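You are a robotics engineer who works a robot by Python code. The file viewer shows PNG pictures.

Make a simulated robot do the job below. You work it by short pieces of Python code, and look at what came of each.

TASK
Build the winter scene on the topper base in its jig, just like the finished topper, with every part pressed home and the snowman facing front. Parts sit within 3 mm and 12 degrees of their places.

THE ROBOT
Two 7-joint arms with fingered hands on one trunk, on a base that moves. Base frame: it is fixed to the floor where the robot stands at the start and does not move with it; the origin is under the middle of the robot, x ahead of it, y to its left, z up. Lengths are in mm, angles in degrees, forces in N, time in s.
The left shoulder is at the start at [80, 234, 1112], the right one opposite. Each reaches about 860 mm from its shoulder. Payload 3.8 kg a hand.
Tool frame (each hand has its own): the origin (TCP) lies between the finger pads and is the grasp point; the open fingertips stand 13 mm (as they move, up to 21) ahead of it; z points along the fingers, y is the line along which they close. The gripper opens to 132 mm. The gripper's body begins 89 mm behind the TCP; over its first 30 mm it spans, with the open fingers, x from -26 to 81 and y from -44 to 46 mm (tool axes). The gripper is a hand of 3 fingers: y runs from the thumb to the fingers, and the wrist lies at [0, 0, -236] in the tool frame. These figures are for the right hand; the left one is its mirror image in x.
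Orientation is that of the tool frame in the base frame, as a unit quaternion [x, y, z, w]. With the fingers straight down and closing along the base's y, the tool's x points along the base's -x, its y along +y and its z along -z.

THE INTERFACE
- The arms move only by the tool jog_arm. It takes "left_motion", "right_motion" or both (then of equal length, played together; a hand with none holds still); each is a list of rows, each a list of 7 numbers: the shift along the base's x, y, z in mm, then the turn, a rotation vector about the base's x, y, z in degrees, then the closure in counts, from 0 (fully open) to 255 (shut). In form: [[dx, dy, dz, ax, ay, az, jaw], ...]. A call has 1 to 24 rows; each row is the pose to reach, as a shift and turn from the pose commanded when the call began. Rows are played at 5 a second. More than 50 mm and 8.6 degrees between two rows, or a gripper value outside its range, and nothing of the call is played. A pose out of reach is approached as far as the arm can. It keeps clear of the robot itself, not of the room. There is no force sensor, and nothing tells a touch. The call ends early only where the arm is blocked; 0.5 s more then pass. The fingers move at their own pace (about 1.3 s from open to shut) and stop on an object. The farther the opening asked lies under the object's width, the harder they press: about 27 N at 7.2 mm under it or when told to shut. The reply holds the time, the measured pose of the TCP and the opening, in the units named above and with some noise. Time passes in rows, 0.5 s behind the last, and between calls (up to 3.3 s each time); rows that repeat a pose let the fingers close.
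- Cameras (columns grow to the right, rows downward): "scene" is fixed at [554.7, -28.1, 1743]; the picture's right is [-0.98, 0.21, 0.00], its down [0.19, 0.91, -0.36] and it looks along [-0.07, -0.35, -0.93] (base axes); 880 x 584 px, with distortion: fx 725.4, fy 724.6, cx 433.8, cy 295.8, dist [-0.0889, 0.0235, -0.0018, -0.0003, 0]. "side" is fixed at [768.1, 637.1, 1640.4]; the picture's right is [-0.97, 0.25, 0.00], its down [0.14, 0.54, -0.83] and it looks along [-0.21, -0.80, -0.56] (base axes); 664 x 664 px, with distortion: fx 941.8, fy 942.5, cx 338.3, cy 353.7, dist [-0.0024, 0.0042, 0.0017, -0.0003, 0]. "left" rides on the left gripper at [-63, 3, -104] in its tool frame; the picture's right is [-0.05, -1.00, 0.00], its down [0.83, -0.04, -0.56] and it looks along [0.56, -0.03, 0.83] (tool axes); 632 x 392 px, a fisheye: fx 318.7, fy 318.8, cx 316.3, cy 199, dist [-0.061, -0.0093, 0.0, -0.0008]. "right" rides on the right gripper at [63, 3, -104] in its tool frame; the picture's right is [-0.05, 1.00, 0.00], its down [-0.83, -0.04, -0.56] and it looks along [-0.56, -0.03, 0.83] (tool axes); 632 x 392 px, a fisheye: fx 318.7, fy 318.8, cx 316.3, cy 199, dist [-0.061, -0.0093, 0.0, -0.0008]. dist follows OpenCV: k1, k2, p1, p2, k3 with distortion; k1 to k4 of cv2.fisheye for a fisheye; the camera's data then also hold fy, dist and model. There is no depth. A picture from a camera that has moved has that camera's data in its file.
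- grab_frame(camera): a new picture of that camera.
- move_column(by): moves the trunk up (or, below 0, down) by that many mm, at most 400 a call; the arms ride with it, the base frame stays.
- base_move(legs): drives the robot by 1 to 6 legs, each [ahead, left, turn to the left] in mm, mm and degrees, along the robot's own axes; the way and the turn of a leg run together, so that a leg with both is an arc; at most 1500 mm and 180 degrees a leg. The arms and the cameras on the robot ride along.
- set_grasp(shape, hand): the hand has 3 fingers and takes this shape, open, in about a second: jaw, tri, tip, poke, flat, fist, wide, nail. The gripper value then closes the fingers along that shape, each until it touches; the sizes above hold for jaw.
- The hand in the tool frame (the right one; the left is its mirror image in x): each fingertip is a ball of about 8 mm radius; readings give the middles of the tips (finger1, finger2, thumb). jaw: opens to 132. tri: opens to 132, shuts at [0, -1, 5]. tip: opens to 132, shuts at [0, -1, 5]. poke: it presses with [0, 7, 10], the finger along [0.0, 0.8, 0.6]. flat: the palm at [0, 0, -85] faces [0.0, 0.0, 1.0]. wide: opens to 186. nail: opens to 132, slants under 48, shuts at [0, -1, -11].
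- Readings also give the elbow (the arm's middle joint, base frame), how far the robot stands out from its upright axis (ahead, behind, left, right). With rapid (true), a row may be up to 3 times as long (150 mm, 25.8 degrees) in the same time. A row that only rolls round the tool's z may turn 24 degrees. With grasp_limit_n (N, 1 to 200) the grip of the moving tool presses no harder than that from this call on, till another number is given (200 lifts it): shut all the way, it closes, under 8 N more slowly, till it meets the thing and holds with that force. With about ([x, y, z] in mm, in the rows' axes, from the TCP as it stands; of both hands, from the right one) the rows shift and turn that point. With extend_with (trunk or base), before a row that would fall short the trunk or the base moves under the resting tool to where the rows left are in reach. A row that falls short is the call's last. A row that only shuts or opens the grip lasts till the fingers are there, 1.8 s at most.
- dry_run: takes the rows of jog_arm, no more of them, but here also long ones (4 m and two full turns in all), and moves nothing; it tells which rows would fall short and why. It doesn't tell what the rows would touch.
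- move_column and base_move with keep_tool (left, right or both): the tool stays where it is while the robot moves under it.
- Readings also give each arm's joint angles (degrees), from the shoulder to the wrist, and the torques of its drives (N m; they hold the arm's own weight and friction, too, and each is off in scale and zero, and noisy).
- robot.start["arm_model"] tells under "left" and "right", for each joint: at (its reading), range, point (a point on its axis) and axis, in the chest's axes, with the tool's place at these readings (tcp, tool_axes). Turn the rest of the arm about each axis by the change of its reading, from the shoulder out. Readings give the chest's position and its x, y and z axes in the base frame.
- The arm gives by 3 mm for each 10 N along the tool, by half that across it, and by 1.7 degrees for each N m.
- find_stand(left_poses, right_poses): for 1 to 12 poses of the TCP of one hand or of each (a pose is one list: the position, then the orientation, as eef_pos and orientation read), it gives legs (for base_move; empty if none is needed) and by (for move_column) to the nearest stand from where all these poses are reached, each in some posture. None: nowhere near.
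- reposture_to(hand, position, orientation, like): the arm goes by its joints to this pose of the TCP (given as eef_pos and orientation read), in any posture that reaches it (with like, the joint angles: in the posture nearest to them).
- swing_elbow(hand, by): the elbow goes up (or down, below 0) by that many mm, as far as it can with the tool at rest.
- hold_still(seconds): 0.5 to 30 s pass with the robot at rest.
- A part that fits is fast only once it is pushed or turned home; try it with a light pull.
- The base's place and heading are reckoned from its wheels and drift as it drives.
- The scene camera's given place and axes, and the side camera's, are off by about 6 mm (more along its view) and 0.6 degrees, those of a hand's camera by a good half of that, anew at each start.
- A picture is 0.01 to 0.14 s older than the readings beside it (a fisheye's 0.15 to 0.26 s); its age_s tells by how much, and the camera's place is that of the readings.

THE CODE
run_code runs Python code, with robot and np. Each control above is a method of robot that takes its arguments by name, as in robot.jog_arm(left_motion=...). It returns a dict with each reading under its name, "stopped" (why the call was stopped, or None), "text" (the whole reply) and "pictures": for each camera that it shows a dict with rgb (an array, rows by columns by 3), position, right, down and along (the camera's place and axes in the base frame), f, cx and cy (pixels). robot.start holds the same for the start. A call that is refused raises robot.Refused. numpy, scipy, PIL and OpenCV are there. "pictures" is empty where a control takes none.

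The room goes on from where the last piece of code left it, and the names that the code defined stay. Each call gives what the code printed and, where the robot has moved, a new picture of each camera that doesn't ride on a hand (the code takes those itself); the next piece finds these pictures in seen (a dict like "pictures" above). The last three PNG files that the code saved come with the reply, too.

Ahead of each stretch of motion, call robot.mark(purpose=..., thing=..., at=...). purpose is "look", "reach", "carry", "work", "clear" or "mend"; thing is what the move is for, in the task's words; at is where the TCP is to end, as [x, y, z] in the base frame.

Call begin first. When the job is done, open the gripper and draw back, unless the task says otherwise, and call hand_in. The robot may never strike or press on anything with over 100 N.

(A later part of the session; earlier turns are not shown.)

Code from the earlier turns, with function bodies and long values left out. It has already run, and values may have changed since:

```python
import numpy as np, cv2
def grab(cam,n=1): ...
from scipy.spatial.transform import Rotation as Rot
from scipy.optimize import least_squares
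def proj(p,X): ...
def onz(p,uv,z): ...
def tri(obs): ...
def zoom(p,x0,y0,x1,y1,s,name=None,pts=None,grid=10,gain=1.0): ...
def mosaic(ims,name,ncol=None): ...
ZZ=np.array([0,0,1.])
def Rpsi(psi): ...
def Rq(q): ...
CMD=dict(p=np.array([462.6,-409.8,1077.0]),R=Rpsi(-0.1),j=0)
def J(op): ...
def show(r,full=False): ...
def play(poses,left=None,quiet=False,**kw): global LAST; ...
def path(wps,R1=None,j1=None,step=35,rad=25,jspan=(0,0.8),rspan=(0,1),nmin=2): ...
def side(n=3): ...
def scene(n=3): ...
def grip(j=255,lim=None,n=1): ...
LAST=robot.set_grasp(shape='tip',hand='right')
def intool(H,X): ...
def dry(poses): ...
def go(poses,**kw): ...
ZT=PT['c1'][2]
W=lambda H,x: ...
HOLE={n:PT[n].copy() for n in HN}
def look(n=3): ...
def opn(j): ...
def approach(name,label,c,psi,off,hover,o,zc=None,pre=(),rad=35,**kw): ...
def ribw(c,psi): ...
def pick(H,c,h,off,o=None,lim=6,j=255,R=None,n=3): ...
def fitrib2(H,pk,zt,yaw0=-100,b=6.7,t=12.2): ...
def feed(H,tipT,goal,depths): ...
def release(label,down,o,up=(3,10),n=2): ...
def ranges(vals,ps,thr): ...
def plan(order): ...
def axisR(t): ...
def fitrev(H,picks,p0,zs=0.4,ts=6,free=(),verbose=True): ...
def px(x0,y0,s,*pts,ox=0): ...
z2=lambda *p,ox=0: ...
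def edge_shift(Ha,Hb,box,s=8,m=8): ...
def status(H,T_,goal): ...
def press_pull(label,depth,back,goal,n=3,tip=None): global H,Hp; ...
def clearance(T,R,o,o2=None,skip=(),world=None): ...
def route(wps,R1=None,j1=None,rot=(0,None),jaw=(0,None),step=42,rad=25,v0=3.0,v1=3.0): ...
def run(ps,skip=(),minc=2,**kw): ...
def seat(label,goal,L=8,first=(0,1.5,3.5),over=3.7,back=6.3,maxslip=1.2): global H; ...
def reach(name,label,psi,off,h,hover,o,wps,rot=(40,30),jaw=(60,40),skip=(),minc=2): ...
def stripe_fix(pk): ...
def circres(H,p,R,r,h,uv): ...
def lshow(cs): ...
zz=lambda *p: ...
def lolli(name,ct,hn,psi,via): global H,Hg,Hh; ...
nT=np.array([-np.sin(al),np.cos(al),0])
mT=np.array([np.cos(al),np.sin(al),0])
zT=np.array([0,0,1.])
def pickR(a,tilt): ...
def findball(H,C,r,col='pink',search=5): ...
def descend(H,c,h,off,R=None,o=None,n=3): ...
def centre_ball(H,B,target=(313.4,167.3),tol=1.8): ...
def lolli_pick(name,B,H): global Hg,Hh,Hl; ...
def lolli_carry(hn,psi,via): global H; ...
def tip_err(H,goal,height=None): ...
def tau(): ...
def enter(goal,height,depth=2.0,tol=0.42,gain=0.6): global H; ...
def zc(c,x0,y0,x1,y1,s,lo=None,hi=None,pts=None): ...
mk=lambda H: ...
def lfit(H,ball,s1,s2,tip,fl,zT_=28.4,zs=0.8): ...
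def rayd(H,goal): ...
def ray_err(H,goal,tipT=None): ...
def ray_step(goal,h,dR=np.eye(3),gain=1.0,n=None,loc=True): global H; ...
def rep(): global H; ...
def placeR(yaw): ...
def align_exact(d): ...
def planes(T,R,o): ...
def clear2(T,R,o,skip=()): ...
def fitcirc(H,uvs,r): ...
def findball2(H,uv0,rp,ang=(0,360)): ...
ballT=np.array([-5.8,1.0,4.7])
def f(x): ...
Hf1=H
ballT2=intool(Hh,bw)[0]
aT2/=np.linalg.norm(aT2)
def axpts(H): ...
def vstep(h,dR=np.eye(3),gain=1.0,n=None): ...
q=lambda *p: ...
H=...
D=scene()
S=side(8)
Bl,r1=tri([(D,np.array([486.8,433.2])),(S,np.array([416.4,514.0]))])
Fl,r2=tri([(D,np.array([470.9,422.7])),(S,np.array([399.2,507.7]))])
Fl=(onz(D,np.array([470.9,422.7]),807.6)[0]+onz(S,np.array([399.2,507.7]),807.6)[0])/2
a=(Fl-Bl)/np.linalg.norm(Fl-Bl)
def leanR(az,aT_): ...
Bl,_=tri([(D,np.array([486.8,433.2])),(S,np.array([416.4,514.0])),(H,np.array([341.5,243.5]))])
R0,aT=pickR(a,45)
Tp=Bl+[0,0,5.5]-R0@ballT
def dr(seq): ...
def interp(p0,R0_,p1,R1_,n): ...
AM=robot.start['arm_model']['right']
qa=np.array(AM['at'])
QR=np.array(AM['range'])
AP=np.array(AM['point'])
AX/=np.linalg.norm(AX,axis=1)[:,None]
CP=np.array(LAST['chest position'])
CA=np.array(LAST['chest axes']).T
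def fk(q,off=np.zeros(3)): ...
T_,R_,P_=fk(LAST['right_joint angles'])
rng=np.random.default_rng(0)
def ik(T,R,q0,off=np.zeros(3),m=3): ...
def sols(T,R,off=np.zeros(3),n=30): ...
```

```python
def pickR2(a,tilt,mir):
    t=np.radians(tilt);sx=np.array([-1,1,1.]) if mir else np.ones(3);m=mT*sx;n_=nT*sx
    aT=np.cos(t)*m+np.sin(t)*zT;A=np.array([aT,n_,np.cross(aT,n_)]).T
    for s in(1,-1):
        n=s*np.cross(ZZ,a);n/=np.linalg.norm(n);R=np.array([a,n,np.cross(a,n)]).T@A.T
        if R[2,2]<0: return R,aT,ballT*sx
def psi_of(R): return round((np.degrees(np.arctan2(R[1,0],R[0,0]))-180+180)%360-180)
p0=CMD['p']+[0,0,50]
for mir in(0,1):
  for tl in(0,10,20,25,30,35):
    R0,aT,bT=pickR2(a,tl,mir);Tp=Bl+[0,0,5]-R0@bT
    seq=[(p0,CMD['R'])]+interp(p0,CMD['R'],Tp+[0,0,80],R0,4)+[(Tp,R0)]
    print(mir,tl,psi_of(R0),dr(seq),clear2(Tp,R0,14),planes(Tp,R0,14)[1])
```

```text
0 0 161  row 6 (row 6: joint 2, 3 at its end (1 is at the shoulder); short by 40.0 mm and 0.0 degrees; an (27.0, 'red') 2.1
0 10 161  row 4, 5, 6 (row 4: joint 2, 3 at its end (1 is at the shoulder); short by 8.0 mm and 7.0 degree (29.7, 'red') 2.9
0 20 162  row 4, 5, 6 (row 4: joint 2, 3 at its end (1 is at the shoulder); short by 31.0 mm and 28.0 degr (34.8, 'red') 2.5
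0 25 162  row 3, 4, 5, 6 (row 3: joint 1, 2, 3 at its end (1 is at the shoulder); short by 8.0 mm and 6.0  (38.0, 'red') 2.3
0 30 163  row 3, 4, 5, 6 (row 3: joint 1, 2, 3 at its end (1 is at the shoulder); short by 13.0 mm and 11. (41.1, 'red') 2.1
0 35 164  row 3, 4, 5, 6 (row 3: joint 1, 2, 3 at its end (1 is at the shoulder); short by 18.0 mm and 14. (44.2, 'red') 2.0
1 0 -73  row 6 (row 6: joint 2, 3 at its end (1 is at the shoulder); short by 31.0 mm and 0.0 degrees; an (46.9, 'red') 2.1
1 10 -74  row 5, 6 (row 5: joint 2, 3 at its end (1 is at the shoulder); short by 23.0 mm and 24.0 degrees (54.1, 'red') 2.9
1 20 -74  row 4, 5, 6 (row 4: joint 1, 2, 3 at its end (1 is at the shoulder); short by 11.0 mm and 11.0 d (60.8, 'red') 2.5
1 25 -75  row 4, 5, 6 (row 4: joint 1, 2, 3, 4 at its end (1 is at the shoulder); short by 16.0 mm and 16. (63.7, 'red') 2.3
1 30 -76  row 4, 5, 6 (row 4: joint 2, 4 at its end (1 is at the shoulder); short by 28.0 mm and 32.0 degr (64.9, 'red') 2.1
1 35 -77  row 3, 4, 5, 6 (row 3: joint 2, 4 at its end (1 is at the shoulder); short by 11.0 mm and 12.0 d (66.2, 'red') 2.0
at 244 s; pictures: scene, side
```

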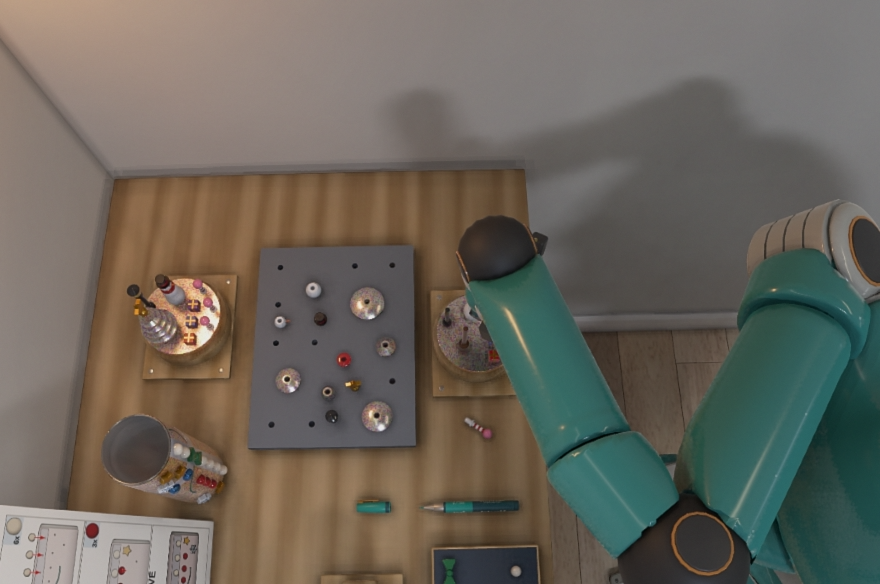

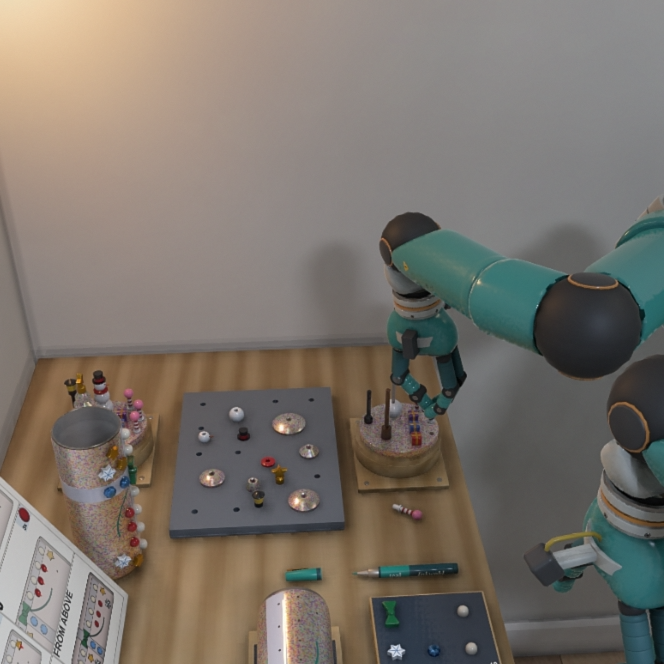

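```python
Lc=grab('left',2);zoom(Lc,0,0,632,392,1.8,'a.png',gain=1.3,grid=50)
R0,aT=pickR(a,45);Tp=Bl+[0,0,5]-R0@ballT
q0=np.array([110.3,3.9,110.9,84.8,59.6,61.1,-110.])
for sh in([-75,150],[-75,225],[-75,300],[0,225],[0,300],[-150,150],[-150,225]):
    q,e=ik(Tp,R0,q0,np.r_[sh,0.],m=4);s=-np.r_[sh,0]
    seq=[(p0,CMD['R']),(p0+s,CMD['R'])]+interp(p0+s,CMD['R'],Tp+s+[0,0,80],R0,4)+[(Tp+s,R0)]
    print(sh,q.round(0),round(e,1),fk(q,np.r_[sh,0.])[2][3].round(0),dr(seq))
# left arm
pl=np.array(LAST['left_eef_pos']);RL=Rq(LAST['left_orientation'])
def drl(seq):
    t=robot.dry_run(left_motion=[[*map(float,p_-pl),*map(float,np.degrees(Rot.from_matrix(R_@RL.T).as_rotvec())),230] for p_,R_ in seq])['text'].split('\n')[0]
    return 'ok' if 'every row' in t else t[20:220]
for mir in(0,1):
    R0l,aTl,bTl=pickR2(a,45,mir);Tl=Bl+[0,0,5]-R0l@bTl
    print('left',mir,psi_of(R0l),drl(interp(pl,RL,Tl+[0,0,100],R0l,5)+[(Tl,R0l)]))
```

```text
[-75, 150] [ 137.  -19.  143.  128.  129.   39. -168.] 35.1 [ 301.  166. 1154.]  row 6, 7 (row 6: joint 2, 3 at its end (1 is at the shoulder); short by 5.0 mm and 4.0 degrees; 
[-75, 225] [ 123.  -19.  129.  127.  134.   47. -168.] 19.7 [ 320.  221. 1092.] ok
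[-75, 300] [  92.  -17.   99.  126.  145.   69. -162.] 0.0 [312. 241. 956.] ok
[0, 225] [ 119.  -19.  124.  137.  134.   59. -168.] 45.4 [ 398.  215. 1074.]  row 6, 7 (row 6: joint 4, 7 at its end (1 is at the shoulder); short by 22.0 mm and 20.0 degrees
[0, 300] [  86.  -18.  100.  139.  153.   80. -168.] 0.0 [369. 237. 926.] ok
[-150, 150] [ 135.  -19.  143.  116.  127.   28. -162.] 11.4 [ 230.  164. 1144.] ok
[-150, 225] [ 119.  -19.  125.  116.  132.   41. -162.] 0.0 [ 247.  216. 1076.] ok
left 0 168  short: row 4, 5, 6 (row 4: the arm would meet the other arm; short by 63.0 mm and 25.0 degrees; another posture of the arm reaches the last pose; with extend_with the robot looks for a place from whi
left 1 -81  short: row 2, 3, 4, 5, 6 (row 2: the arm would meet the other arm; short by 7.0 mm and 1.0 degrees; another posture of the arm reaches the last pose; with extend_with the robot looks for a place from
at 244 s; pictures: scene, side, a.png
```

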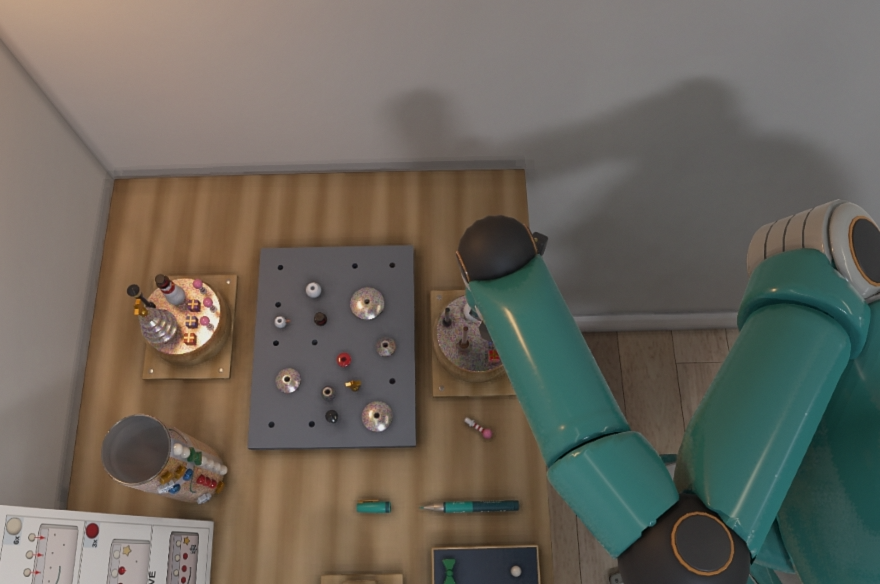

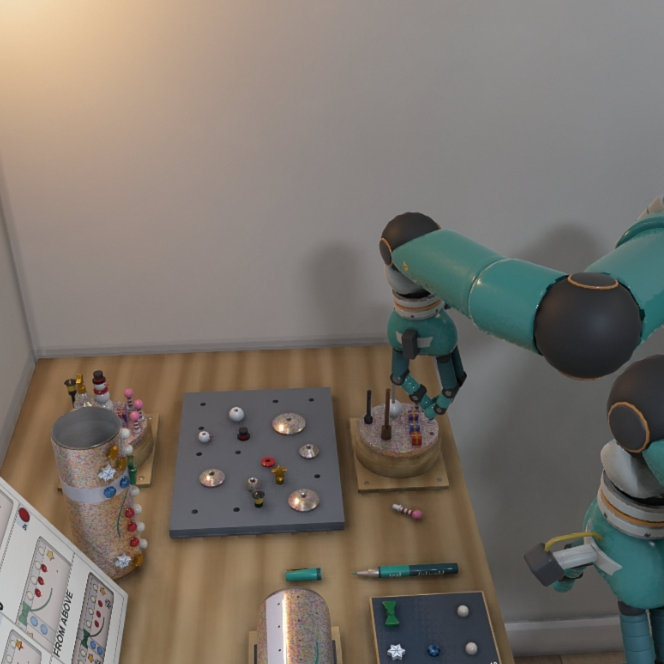

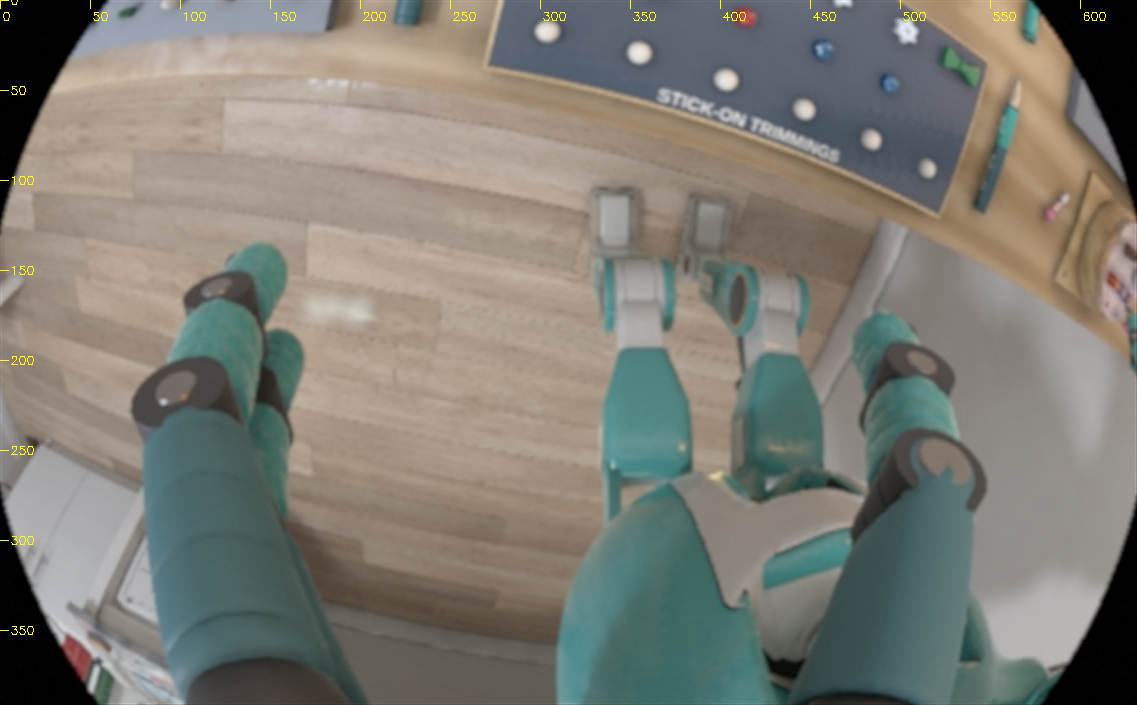

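```python
print(onz(Lc,np.array([[190,337],[250,352],[305,358],[20,255],[75,290],[105,335]],float),0.0).round(0))
for sh in([-150,170],[-130,220],[-100,240],[-150,230]):
  s=-np.r_[sh,0]
  seq=[(p0,CMD['R']),(p0+s,CMD['R'])]+interp(p0+s,CMD['R'],Tp+s+[0,0,80],R0,4)+[(Tp+s-[0,0,6],R0),(Tp+s+[0,0,80],R0)]
  for hole,az in(([560.8,-260.5],150),([560.8,-260.5],165),([560.8,-260.5],135),([530.5,-423.4],170)):
    R1=leanR(az,aT2);T1=np.r_[hole,ZT+25.3+1]-R1@ballT2
    sq=seq+interp(Tp+s+[0,0,80],R0,T1+s+[0,0,70],R1,8)+[(T1+s,R1)]
    print(sh,hole,az,round(np.degrees(Rot.from_matrix(R1@R0.T).magnitude())),clear2(T1,R1,14),dr(sq))
```

```text
[[-1562.  1084.     0.]
 [-1676.   622.     0.]
 [-1715.   202.     0.]
 [-1030.  2925.     0.]
 [-1267.  2144.     0.]
 [-1957.  2167.     0.]]
[-150, 170] [560.8, -260.5] 150 166 (3.7, 'red') ok
[-150, 170] [560.8, -260.5] 165 155 (-8.3, 'trunk') ok
[-150, 170] [560.8, -260.5] 135 177 (13.9, 'T2') ok
[-150, 170] [530.5, -423.4] 170 152 (32.0, 'T1') ok
[-130, 220] [560.8, -260.5] 150 166 (3.7, 'red') ok
[-130, 220] [560.8, -260.5] 165 155 (-8.3, 'trunk') ok
[-130, 220] [560.8, -260.5] 135 177 (13.9, 'T2') ok
[-130, 220] [530.5, -423.4] 170 152 (32.0, 'T1') ok
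[-100, 240] [560.8, -260.5] 150 166 (3.7, 'red') ok
[-100, 240] [560.8, -260.5] 165 155 (-8.3, 'trunk') ok
[-100, 240] [560.8, -260.5] 135 177 (13.9, 'T2') ok
[-100, 240] [530.5, -423.4] 170 152 (32.0, 'T1') ok
[-150, 230] [560.8, -260.5] 150 166 (3.7, 'red') ok
[-150, 230] [560.8, -260.5] 165 155 (-8.3, 'trunk') ok
[-150, 230] [560.8, -260.5] 135 177 (13.9, 'T2') ok
[-150, 230] [530.5, -423.4] 170 152 (32.0, 'T1') ok
at 244 s; pictures: scene, side
```

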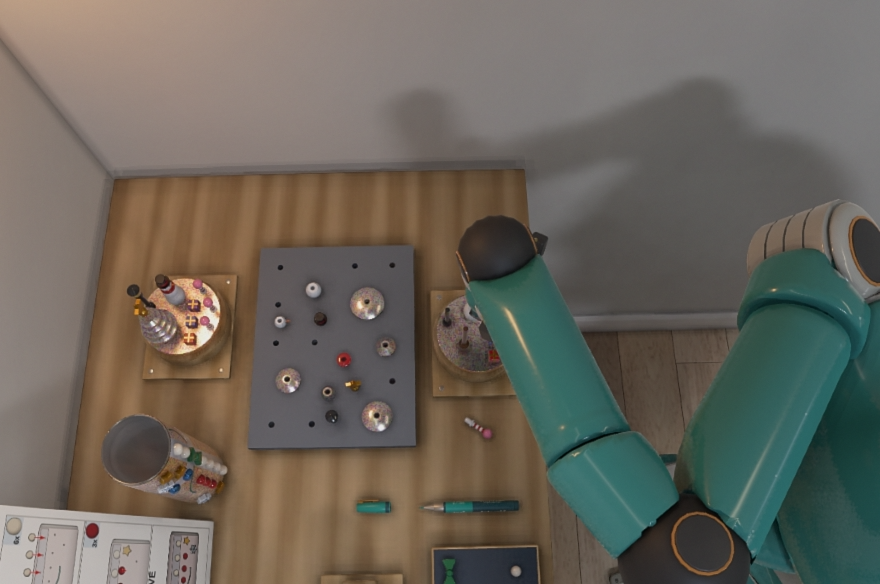

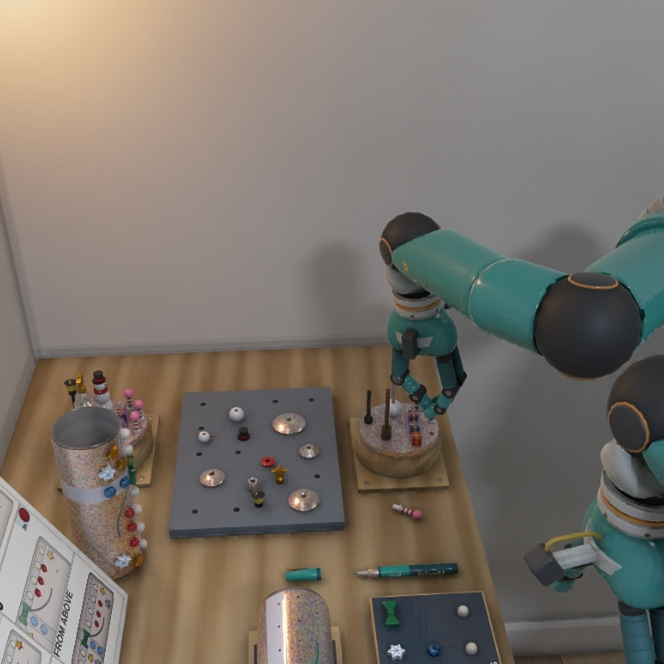

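```python
robot.mark(purpose="mend",thing="fallen lollipop",at=Tp.round(1).tolist())
ps=path([CMD['p']+[0,0,30],CMD['p']+[5,12,62]],Rpsi(60),J(14),step=20,rad=12,nmin=4,rspan=(0.35,1))
print(min(clear2(p_,R_,opn(j)) for p_,R_,j in ps));go(ps)
def base(leg,**kw):
    global LAST
    b0=np.array(LAST['robot x, y, heading']);r=robot.base_move(legs=[leg],**kw);LAST=r;b1=np.array(r['robot x, y, heading'])
    if 'keep_tool' not in kw:
        Rz=Rot.from_euler('z',b1[2]-b0[2],degrees=True).as_matrix();CMD['p']=np.r_[b1[:2],0]+Rz@(CMD['p']-np.r_[b0[:2],0]);CMD['R']=Rz@CMD['R']
    print(b0,b1,r['stopped']);show(r);return r
r=base([-140,210,0])
```

```text
(16.6, 'trunk')
t 245.6 stop None pos [412.7, -255.9, 962.2] err [-0.1  1.   0.8] rot [-0.26 -0.02  0.1 ] open 13.4
   tips [[11.7, 15.2, 4.8], [-12.6, 16.0, 4.0], [-0.1, -15.5, 4.1]] elbow [334.5, 28.7, 1225.3] q [152.9, -20.6, 118.5, 136.6, 71.5, 82.8, -50.5] tau [11.42, 3.58, -4.82, -0.49, 0.11, -0.04, -0.06]
[67.3 25.  -0.2] [-7.630e+01  2.291e+02  1.000e-01] None
t 248.1 stop None pos [273.5, -48.0, 961.3] err [ 2.8  3.  -0.1] rot [-0.16  0.04 -0.2 ] open 13.5
   tips [[11.7, 15.2, 4.8], [-12.6, 16.0, 4.0], [-0.1, -15.5, 4.1]] elbow [193.4, 237.9, 1224.8] q [152.8, -20.6, 118.5, 136.6, 71.5, 82.8, -50.4] tau [11.52, 4.51, -4.93, -0.89, -0.02, -0.04, -0.09]
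at 248 s; pictures: scene, side
```

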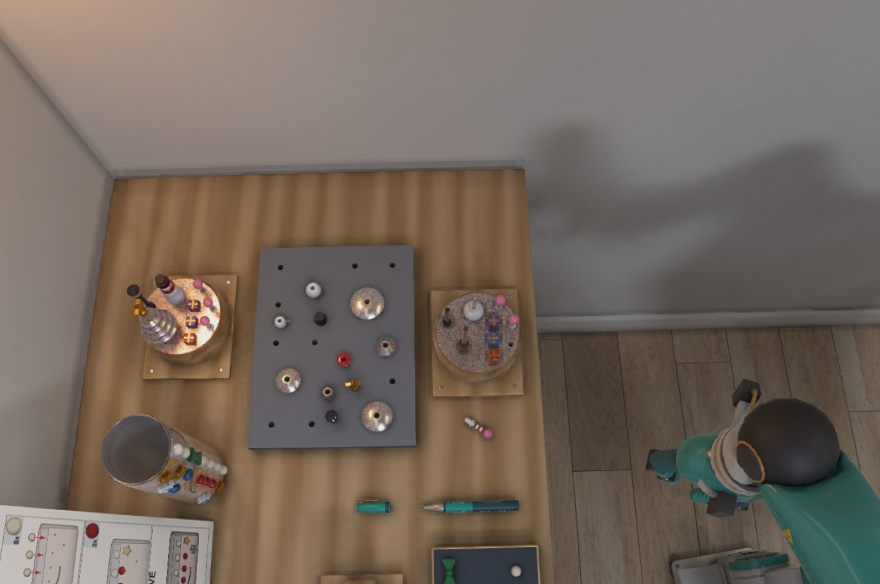

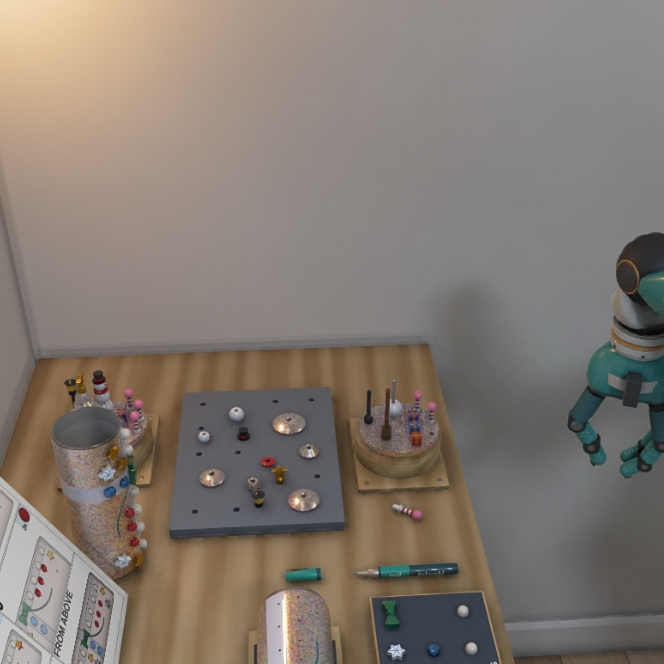

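```python
Sbg=side(12);Dbg=scene()
H=look();CMD['p'][:2]=H['T'][:2];print(CMD['p'])
Th=Tp+[0,0,26]
ps=route([np.array([400,-120,930.]),Th+[-4,4,35],Th],R0,J(14),rot=(0,35),v0=8)
print(len(ps),min(clear2(p_,R_,14) for p_,R_,j in ps),dry(ps))
go(ps);H=look(6)
zoom(H,220,60,420,260,4.5,'a.png',gain=1.3,pts=proj(H,np.array([Bl,Bl+a*24.8,Bl+a*35.5,W(H,ballT)])))
```

```text
[272.97164895 -47.91180931 961.41601851]
17 (52.6, 'red') every row is in reach
t 251.8 stop None pos [456.4, -167.6, 843.5] err [ 0.2 -0.5  0.3] rot [ 0.02 -0.06  0.21] open 13.5
   tips [[11.7, 15.2, 4.8], [-12.6, 16.0, 4.0], [-0.1, -15.5, 4.1]] elbow [243.8, 214.7, 1092.7] q [124.2, -21.8, 124.6, 120.4, 129.0, 42.8, -160.6] tau [14.55, 2.77, -6.9, 2.16, 0.4, -0.53, -0.05]
at 252 s; pictures: scene, side, a.png
```

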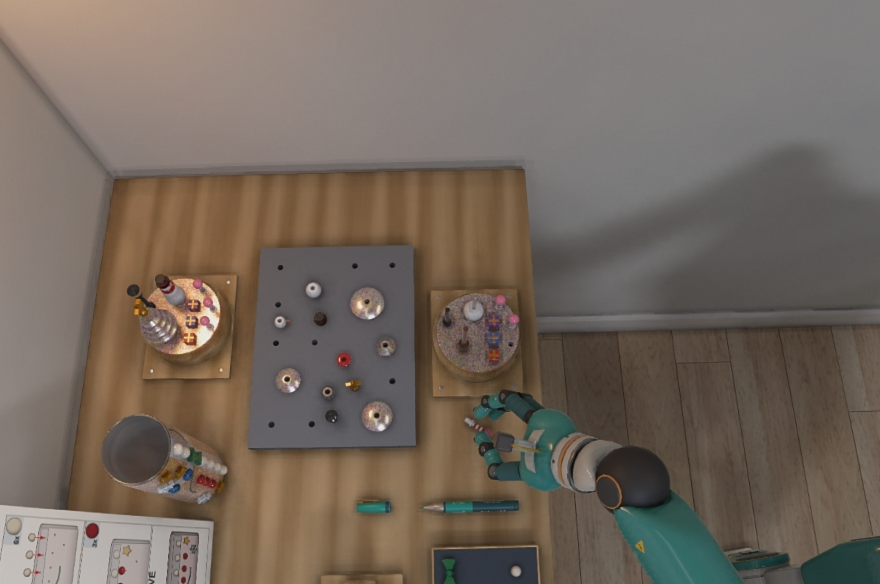

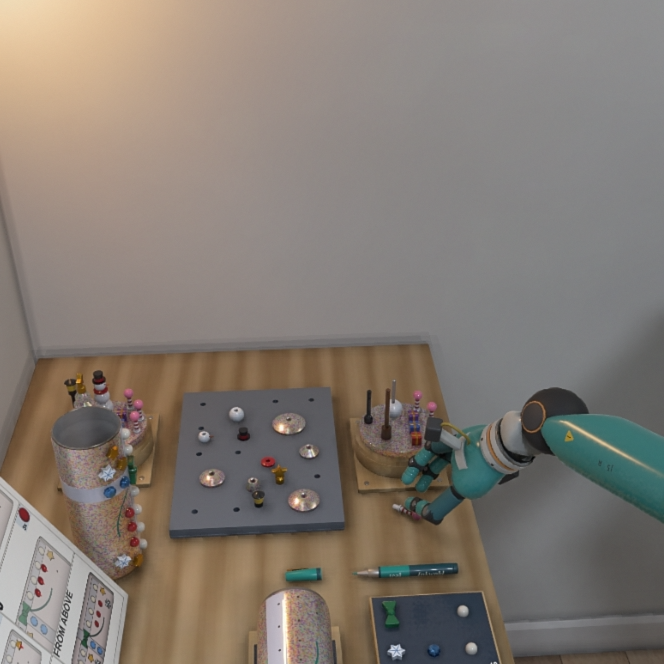

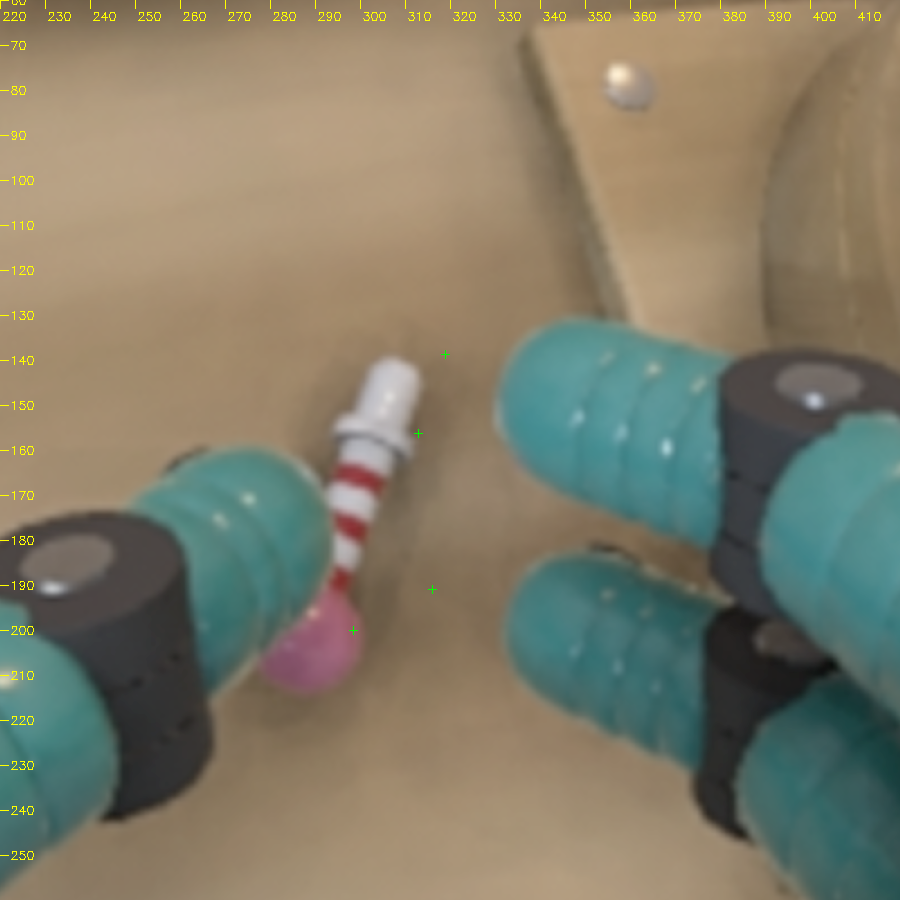

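```python
x,P=findball2(H,np.array([288,201.8]),12.5,(-35,150));print(x)
B1=onz(H,x[:2],805.6)[0];F1=onz(H,np.array([302.7,157.3]),804.1)[0];a1=F1-B1;print(B1,np.linalg.norm(a1));a1/=np.linalg.norm(a1);print(a1,a)
a1=(a1+a)/np.linalg.norm(a1+a);R0b,_=pickR(a1,45)
bT=intool(Hf1,onz(Hf1,np.array([314.0,191.2]),805.6))[0];print(bT,Hf1['T'][2])
Tn=B1-R0b@bT;pc=CMD['p']+(Tn-H['T']);pc[2]=822.0;print(pc-CMD['p'])
play(path([pc+[0,0,9],pc],R0b,step=7,rad=5,nmin=4,rspan=(0,0.6)))
H=look(6);x,P=findball2(H,np.array([312,193.]),14.8,(-35,160));print(x,(H['T']-CMD['p']).round(1))
zoom(H,250,100,390,240,6,'a.png',gain=1.3,pts=P)
```

```text
[287.89243988 201.16370695  12.44071395]
[ 455.21246378 -164.11762502  805.6       ] 24.56806446918188
[ 0.69064351 -0.72061352 -0.06105487] [ 0.68841008 -0.72275789 -0.06093108]
[-9.92871193 -0.12999255 11.07163856] 819.7874765523081
[  1.09439535   7.44671217 -21.22016341]
t 253.3 stop None pos [456.1, -159.7, 821.6] err [-1.2 -0.1 -0.4] rot [-0.   -0.17  0.15] open 13.5
   tips [[11.7, 15.2, 4.8], [-12.6, 16.0, 4.0], [-0.1, -15.5, 4.1]] elbow [238.5, 221.1, 1076.8] q [121.5, -23.9, 125.0, 119.5, 131.6, 41.6, -159.3] tau [14.18, 3.99, -6.26, 2.18, 0.36, -0.42, -0.11]
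[311.84508804 190.88927015  16.92146668] [-0.8 -0.1 -0.1]
at 253 s; pictures: scene, side, a.png
```

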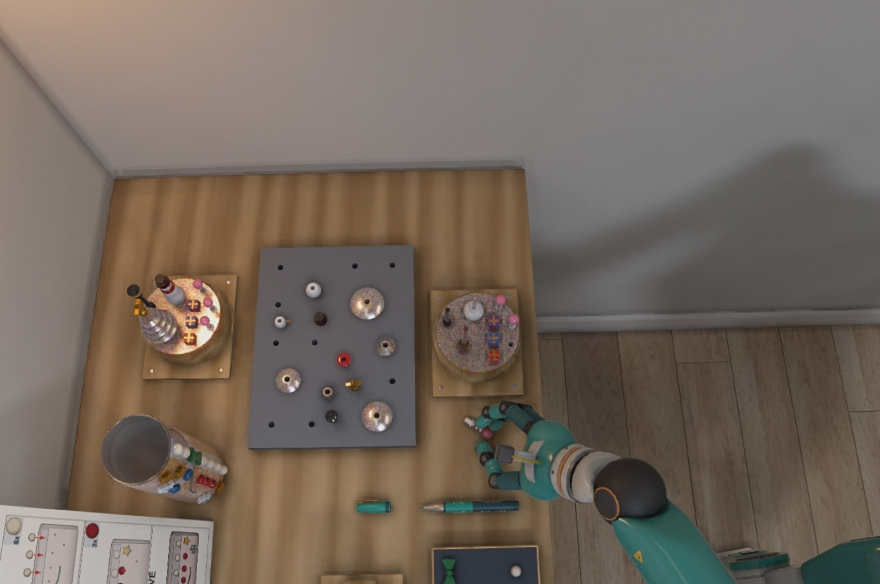

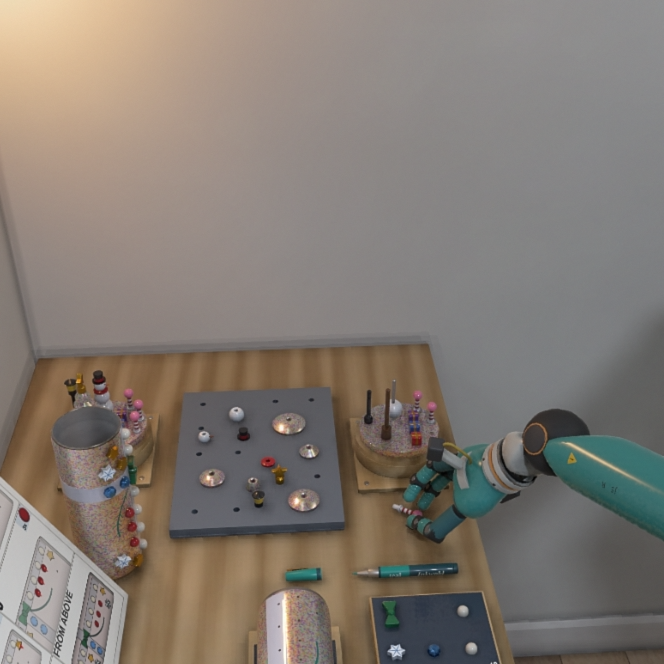

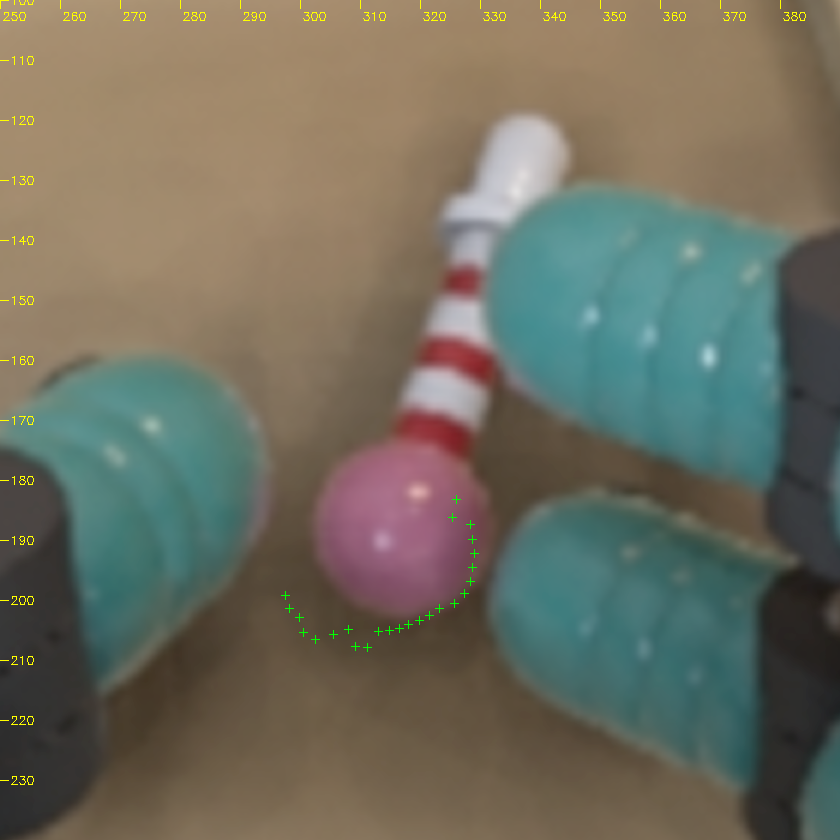

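```python
x,P=findball2(H,np.array([317,188.]),14.8,(100,250));print(x)
B2=onz(H,np.array([317,188.]),805.6)[0];Tn=B2-H['R']@bT;d=Tn-H['T'];print(d)
p=CMD['p'].copy();R=CMD['R']
play([(p+[d[0]*.9,d[1]*.9,-0.8],R,CMD['j']),(p+[d[0]*.9,d[1]*.9,-2.4],R,CMD['j']),(p+[d[0]*.9,d[1]*.9,-4.2],R,CMD['j'])])
H=look(6);print((H['T']-CMD['p']).round(1),H['T'][2])
mosaic([zoom(c,270,100,370,230,6,gain=1.3) for c in(Hf1,H)],'a.png')
```

```text
[316.63673595 187.85792424  14.02476866]
[ 0.63491989 -2.51860356 -2.10331585]
t 254.1 stop None pos [456.3, -162.1, 818.8] err [-1.6 -0.2  1. ] rot [-0.01 -0.33  0.05] open 13.6
   tips [[11.7, 15.2, 4.8], [-12.6, 16.0, 4.0], [-0.1, -15.5, 4.1]] elbow [238.8, 220.7, 1077.5] q [122.0, -23.1, 125.9, 119.5, 132.6, 41.2, -160.7] tau [12.41, 2.75, -5.29, 2.94, 0.09, -0.4, -0.06]
[-1.7 -0.5  1.4] 819.1545380854316
at 254 s; pictures: scene, side, a.png
```

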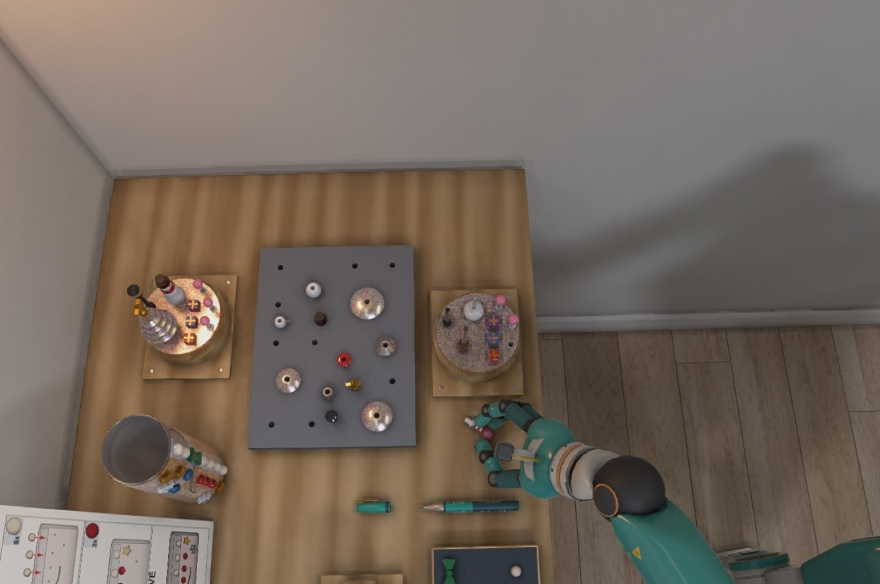

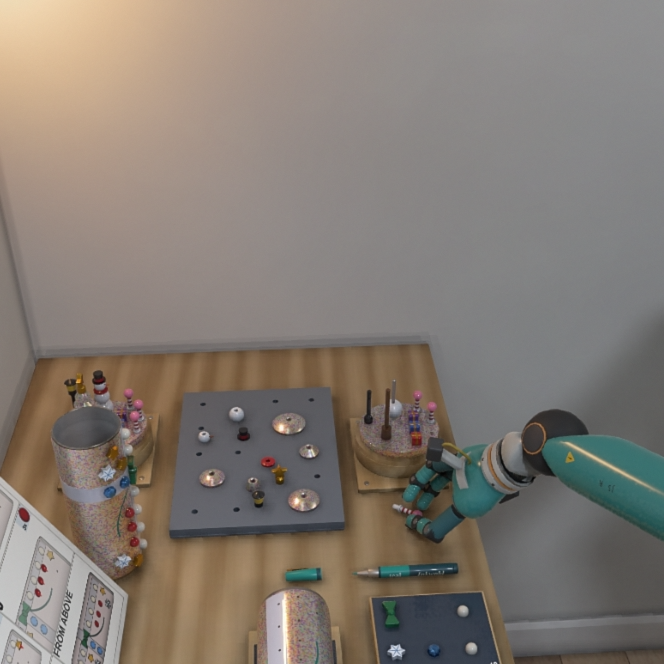

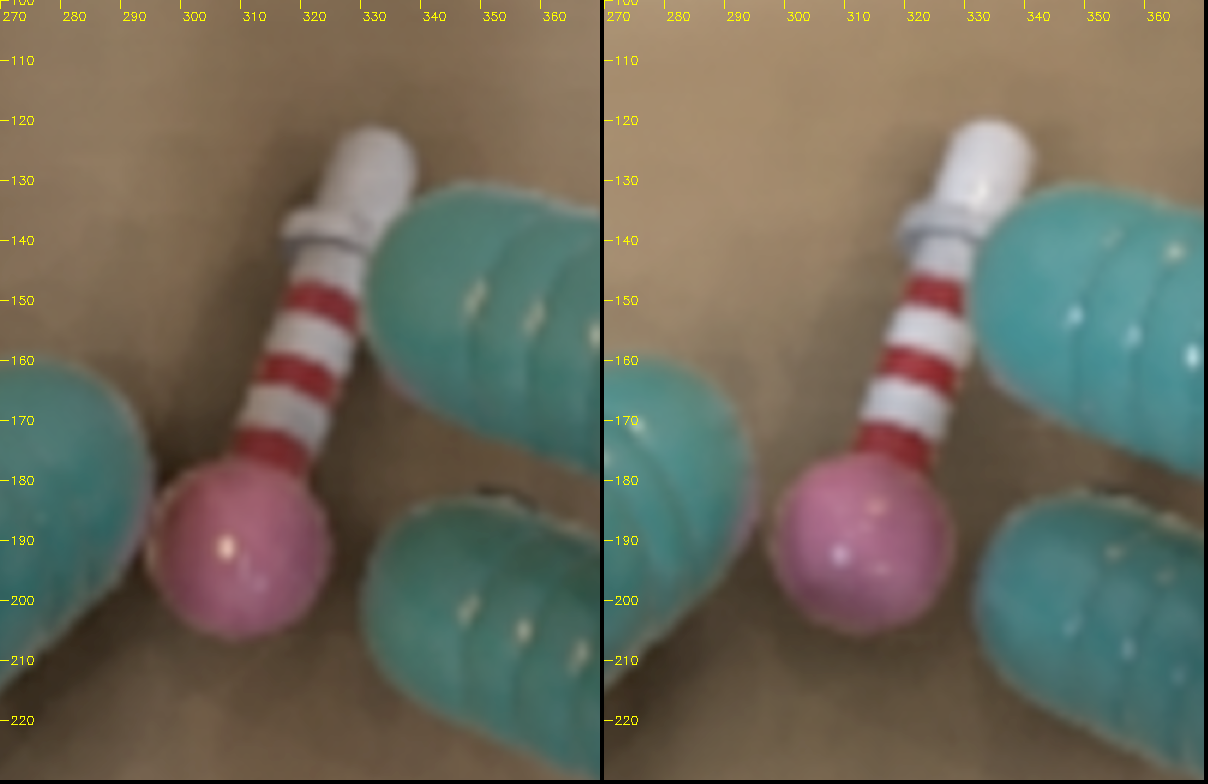

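```python
play([(CMD['p']-[0,0,0.9],CMD['R'],CMD['j'])],quiet=True,grasp_limit_n=4)
grip(255,4);Hh2=look(6);print((Hh2['T']-CMD['p']).round(2))
play([(CMD['p']+[0,0,s],CMD['R'],255) for s in(1.5,3.5,6,9)]);Hl=look(6)
print([edge_shift(Hh2,Hl,b) for b in((300,170,328,206),(322,114,346,134),(265,158,300,178),(325,180,350,220))])
mosaic([zoom(c,270,100,370,230,6,gain=1.3) for c in(Hh2,Hl)],'a.png')
```

```text
t 255.6 stop None pos [456.9, -161.2, 817.8] err [-1.   0.7  0.9] rot [-0.02 -0.2   0.13] open 1.7
   tips [[12.7, 5.9, 5.3], [-12.2, 11.7, 6.0], [-0.7, -9.2, 3.5]] elbow [241.6, 218.6, 1073.2] q [121.9, -23.2, 125.9, 119.4, 132.5, 41.1, -160.6] tau [12.66, 2.75, -5.92, 2.31, 0.24, -0.15, -0.06]
[-0.89 -0.17  1.08]
t 256.8 stop None pos [456.3, -160.9, 825.7] err [-1.6  1.  -0.2] rot [-0.   -0.17  0.15] open 1.4
   tips [[12.7, 5.9, 5.3], [-12.2, 11.7, 6.0], [0.4, -10.6, 3.8]] elbow [237.9, 221.5, 1080.5] q [122.9, -23.1, 125.4, 119.9, 131.0, 41.7, -160.0] tau [15.14, 3.86, -7.3, 2.8, 0.27, -0.39, -0.04]
[(0.75, 0.0, 0.76), (0.875, 0.125, 0.95), (2.625, -0.25, 0.89), (-1.125, -0.125, 0.84)]
at 257 s; pictures: scene, side, a.png
```

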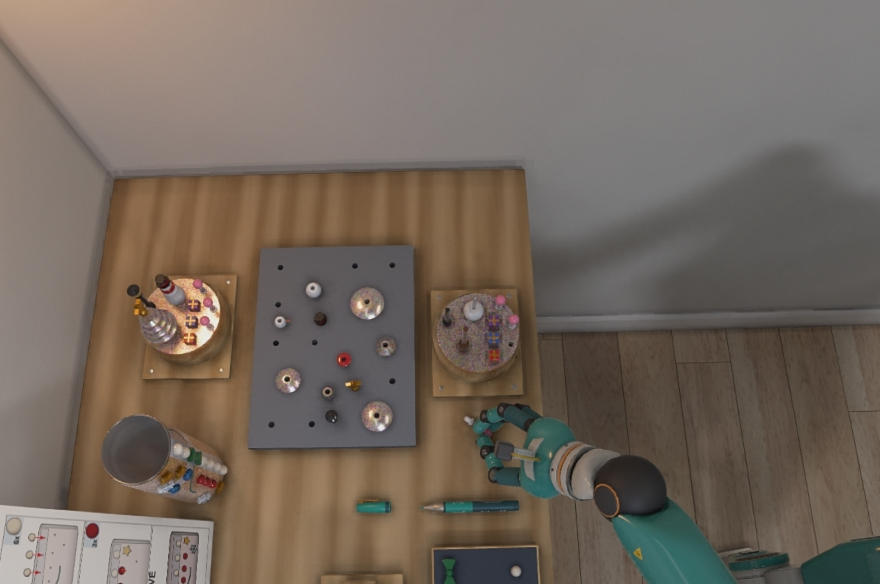

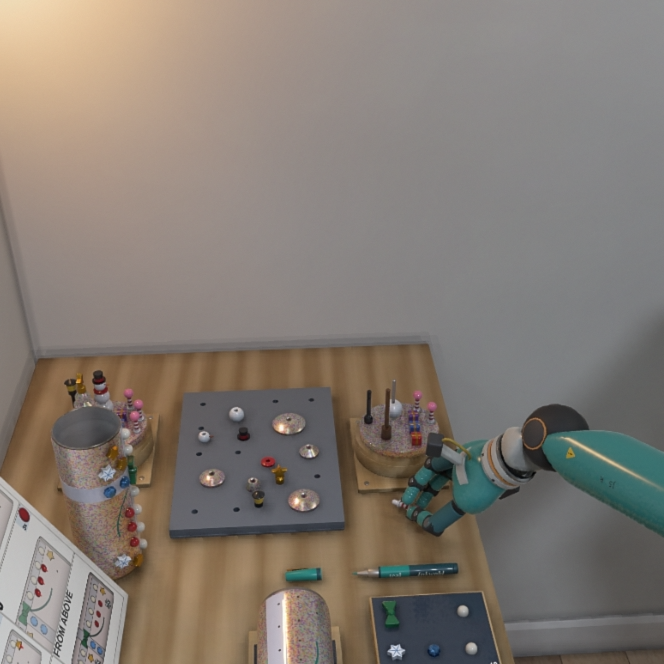

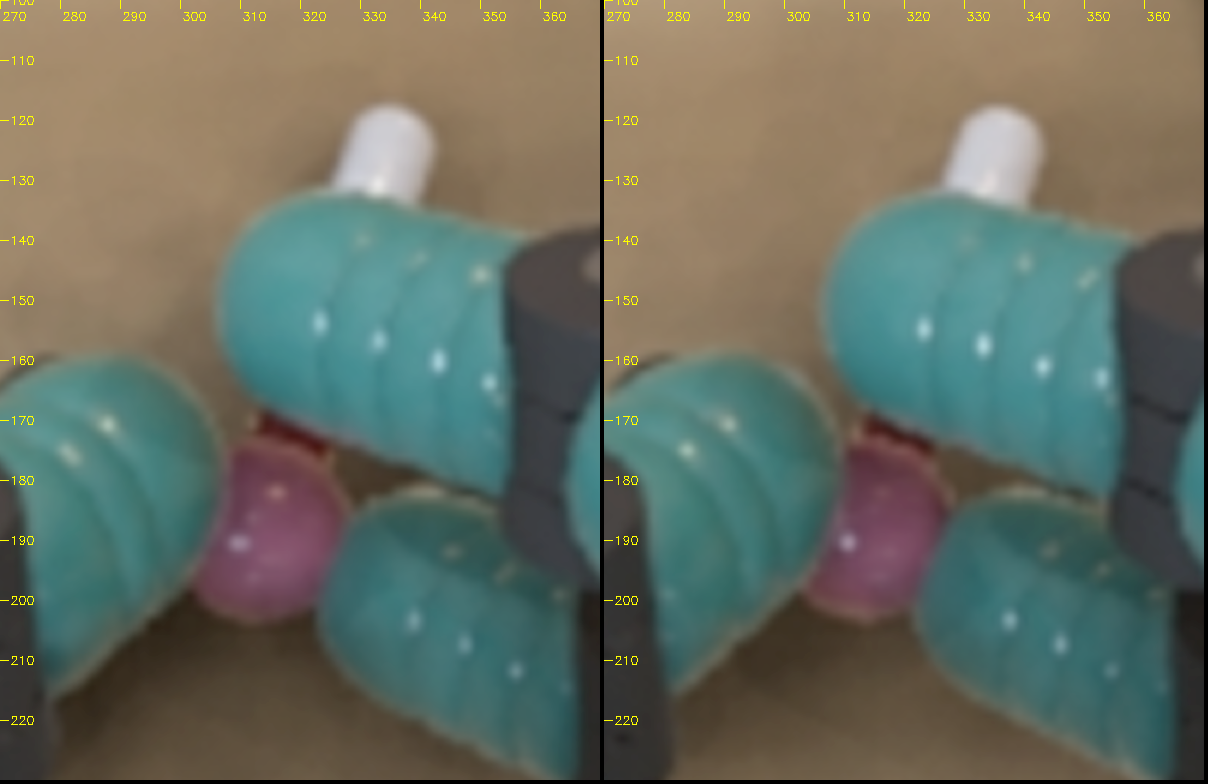

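```python
OFF=np.r_[(B1-Bl)[:2],0]
bw=onz(Hh2,np.array([313.3,188.]),805.6)[0];tw=onz(Hh2,np.array([336.6,121.0]),803.5)[0];print(np.linalg.norm(tw-bw))
ballT2=intool(Hh2,bw)[0];aT2=Hh2['R'].T@(tw-bw);aT2/=np.linalg.norm(aT2);pegT=ballT2+aT2*34.8;print(ballT2,aT2,pegT)
hole=np.array([560.9,-260.8,ZT])+OFF
R1=leanR(139,aT2);T1=hole+[0,0,13]-R1@pegT
rv=Rot.from_matrix(CMD['R'].T@R1).as_rotvec();print(np.degrees(rv))
ps=route([CMD['p']+[8,0,55],T1+[-5,8,30],T1],R1,rot=(25,14),v0=4,step=25)
cl=[clear2(p_-OFF,R_,4) for p_,R_,j in ps];print(len(ps),min(cl),min((p_+R_@pegT)[2] for p_,R_,j in ps[3:]),min(planes(p_,R_,4)[1] for p_,R_,j in ps[2:]),clear2(T1-OFF-[0,0,21],R1,14))
print(dry(ps[::2]+[ps[-1],(T1-[0,0,22],R1,255)]))
```

```text
34.341882140769656
[-7.79123886 -0.30647655 10.26627237] [0.61844131 0.34043598 0.70826103] [13.73051886 11.54069567 34.91375612]
[  7.16313011  -2.46263176 174.138872  ]
26 (28.7, 'trunk') 827.6037946824807 41.3 (18.6, 'T2')
every row is in reach
at 257 s; pictures: scene, side
```

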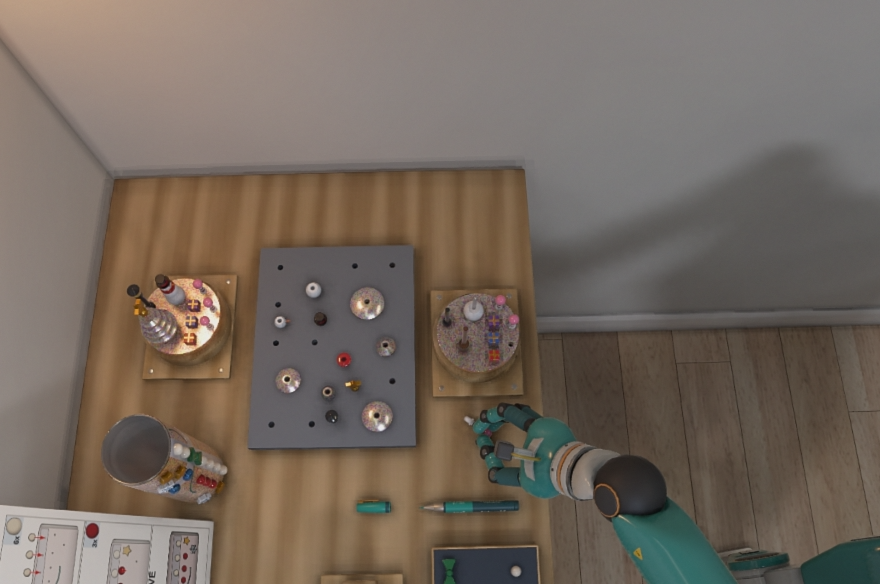

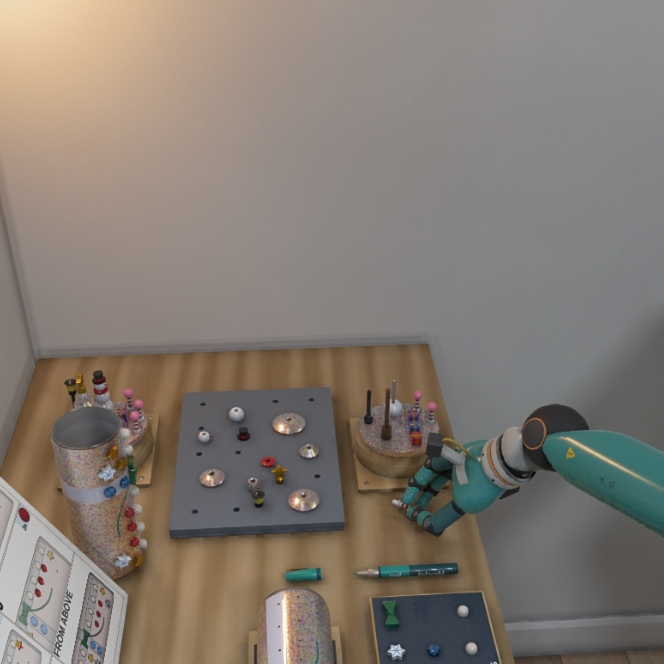

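```python
ps=route([CMD['p']+[8,0,55],T1+[-5,8,30],T1],R1,rot=(17,7),v0=6,v1=4,step=25);print(len(ps),min(clear2(p_-OFF,R_,4) for p_,R_,j in ps),min(planes(p_,R_,4)[1] for p_,R_,j in ps),[round((p_+R_@pegT)[2]) for p_,R_,j in ps])
if len(ps)>24: ps=ps[:-2]+ps[-1:]
go(ps,grasp_limit_n=3.3)
H=look(8);S=side(8);D=scene();print([edge_shift(Hl,H,b) for b in((300,170,328,206),(322,114,346,134),(265,158,300,178))])
print(proj(S,np.array([hole,W(H,pegT),W(H,ballT2)])-OFF))
mosaic([zc(H,300,80,365,210,6),zc(S,300,440,336,484,18)],'a.png')
```

```text
24 (28.7, 'trunk') 20.3 [821, 833, 841, 848, 854, 858, 861, 861, 861, 860, 859, 858, 857, 857, 856, 856, 856, 856, 855, 854, 850, 843, 835, 828]
t 262.1 stop None pos [549.7, -249.8, 865.5] err [-1.6  0.6  0.7] rot [ 0.05  0.08 -0.26] open 1.4
   tips [[12.7, 5.9, 5.3], [-12.2, 11.7, 6.0], [0.4, -10.6, 3.8]] elbow [306.9, 117.6, 1125.2] q [123.7, 0.1, 125.9, 98.3, 125.2, 36.5, 8.2] tau [17.91, 3.59, -6.61, 0.6, 0.28, -0.54, -0.04]
[(0.0, 0.0, 0.68), (0.0, 0.375, 0.8), (0.125, 0.0, 0.61)]
[[316.793241   475.99292111]
 [317.66376059 468.36906725]
 [317.32876514 447.79732183]]
at 262 s; pictures: scene, side, a.png
```

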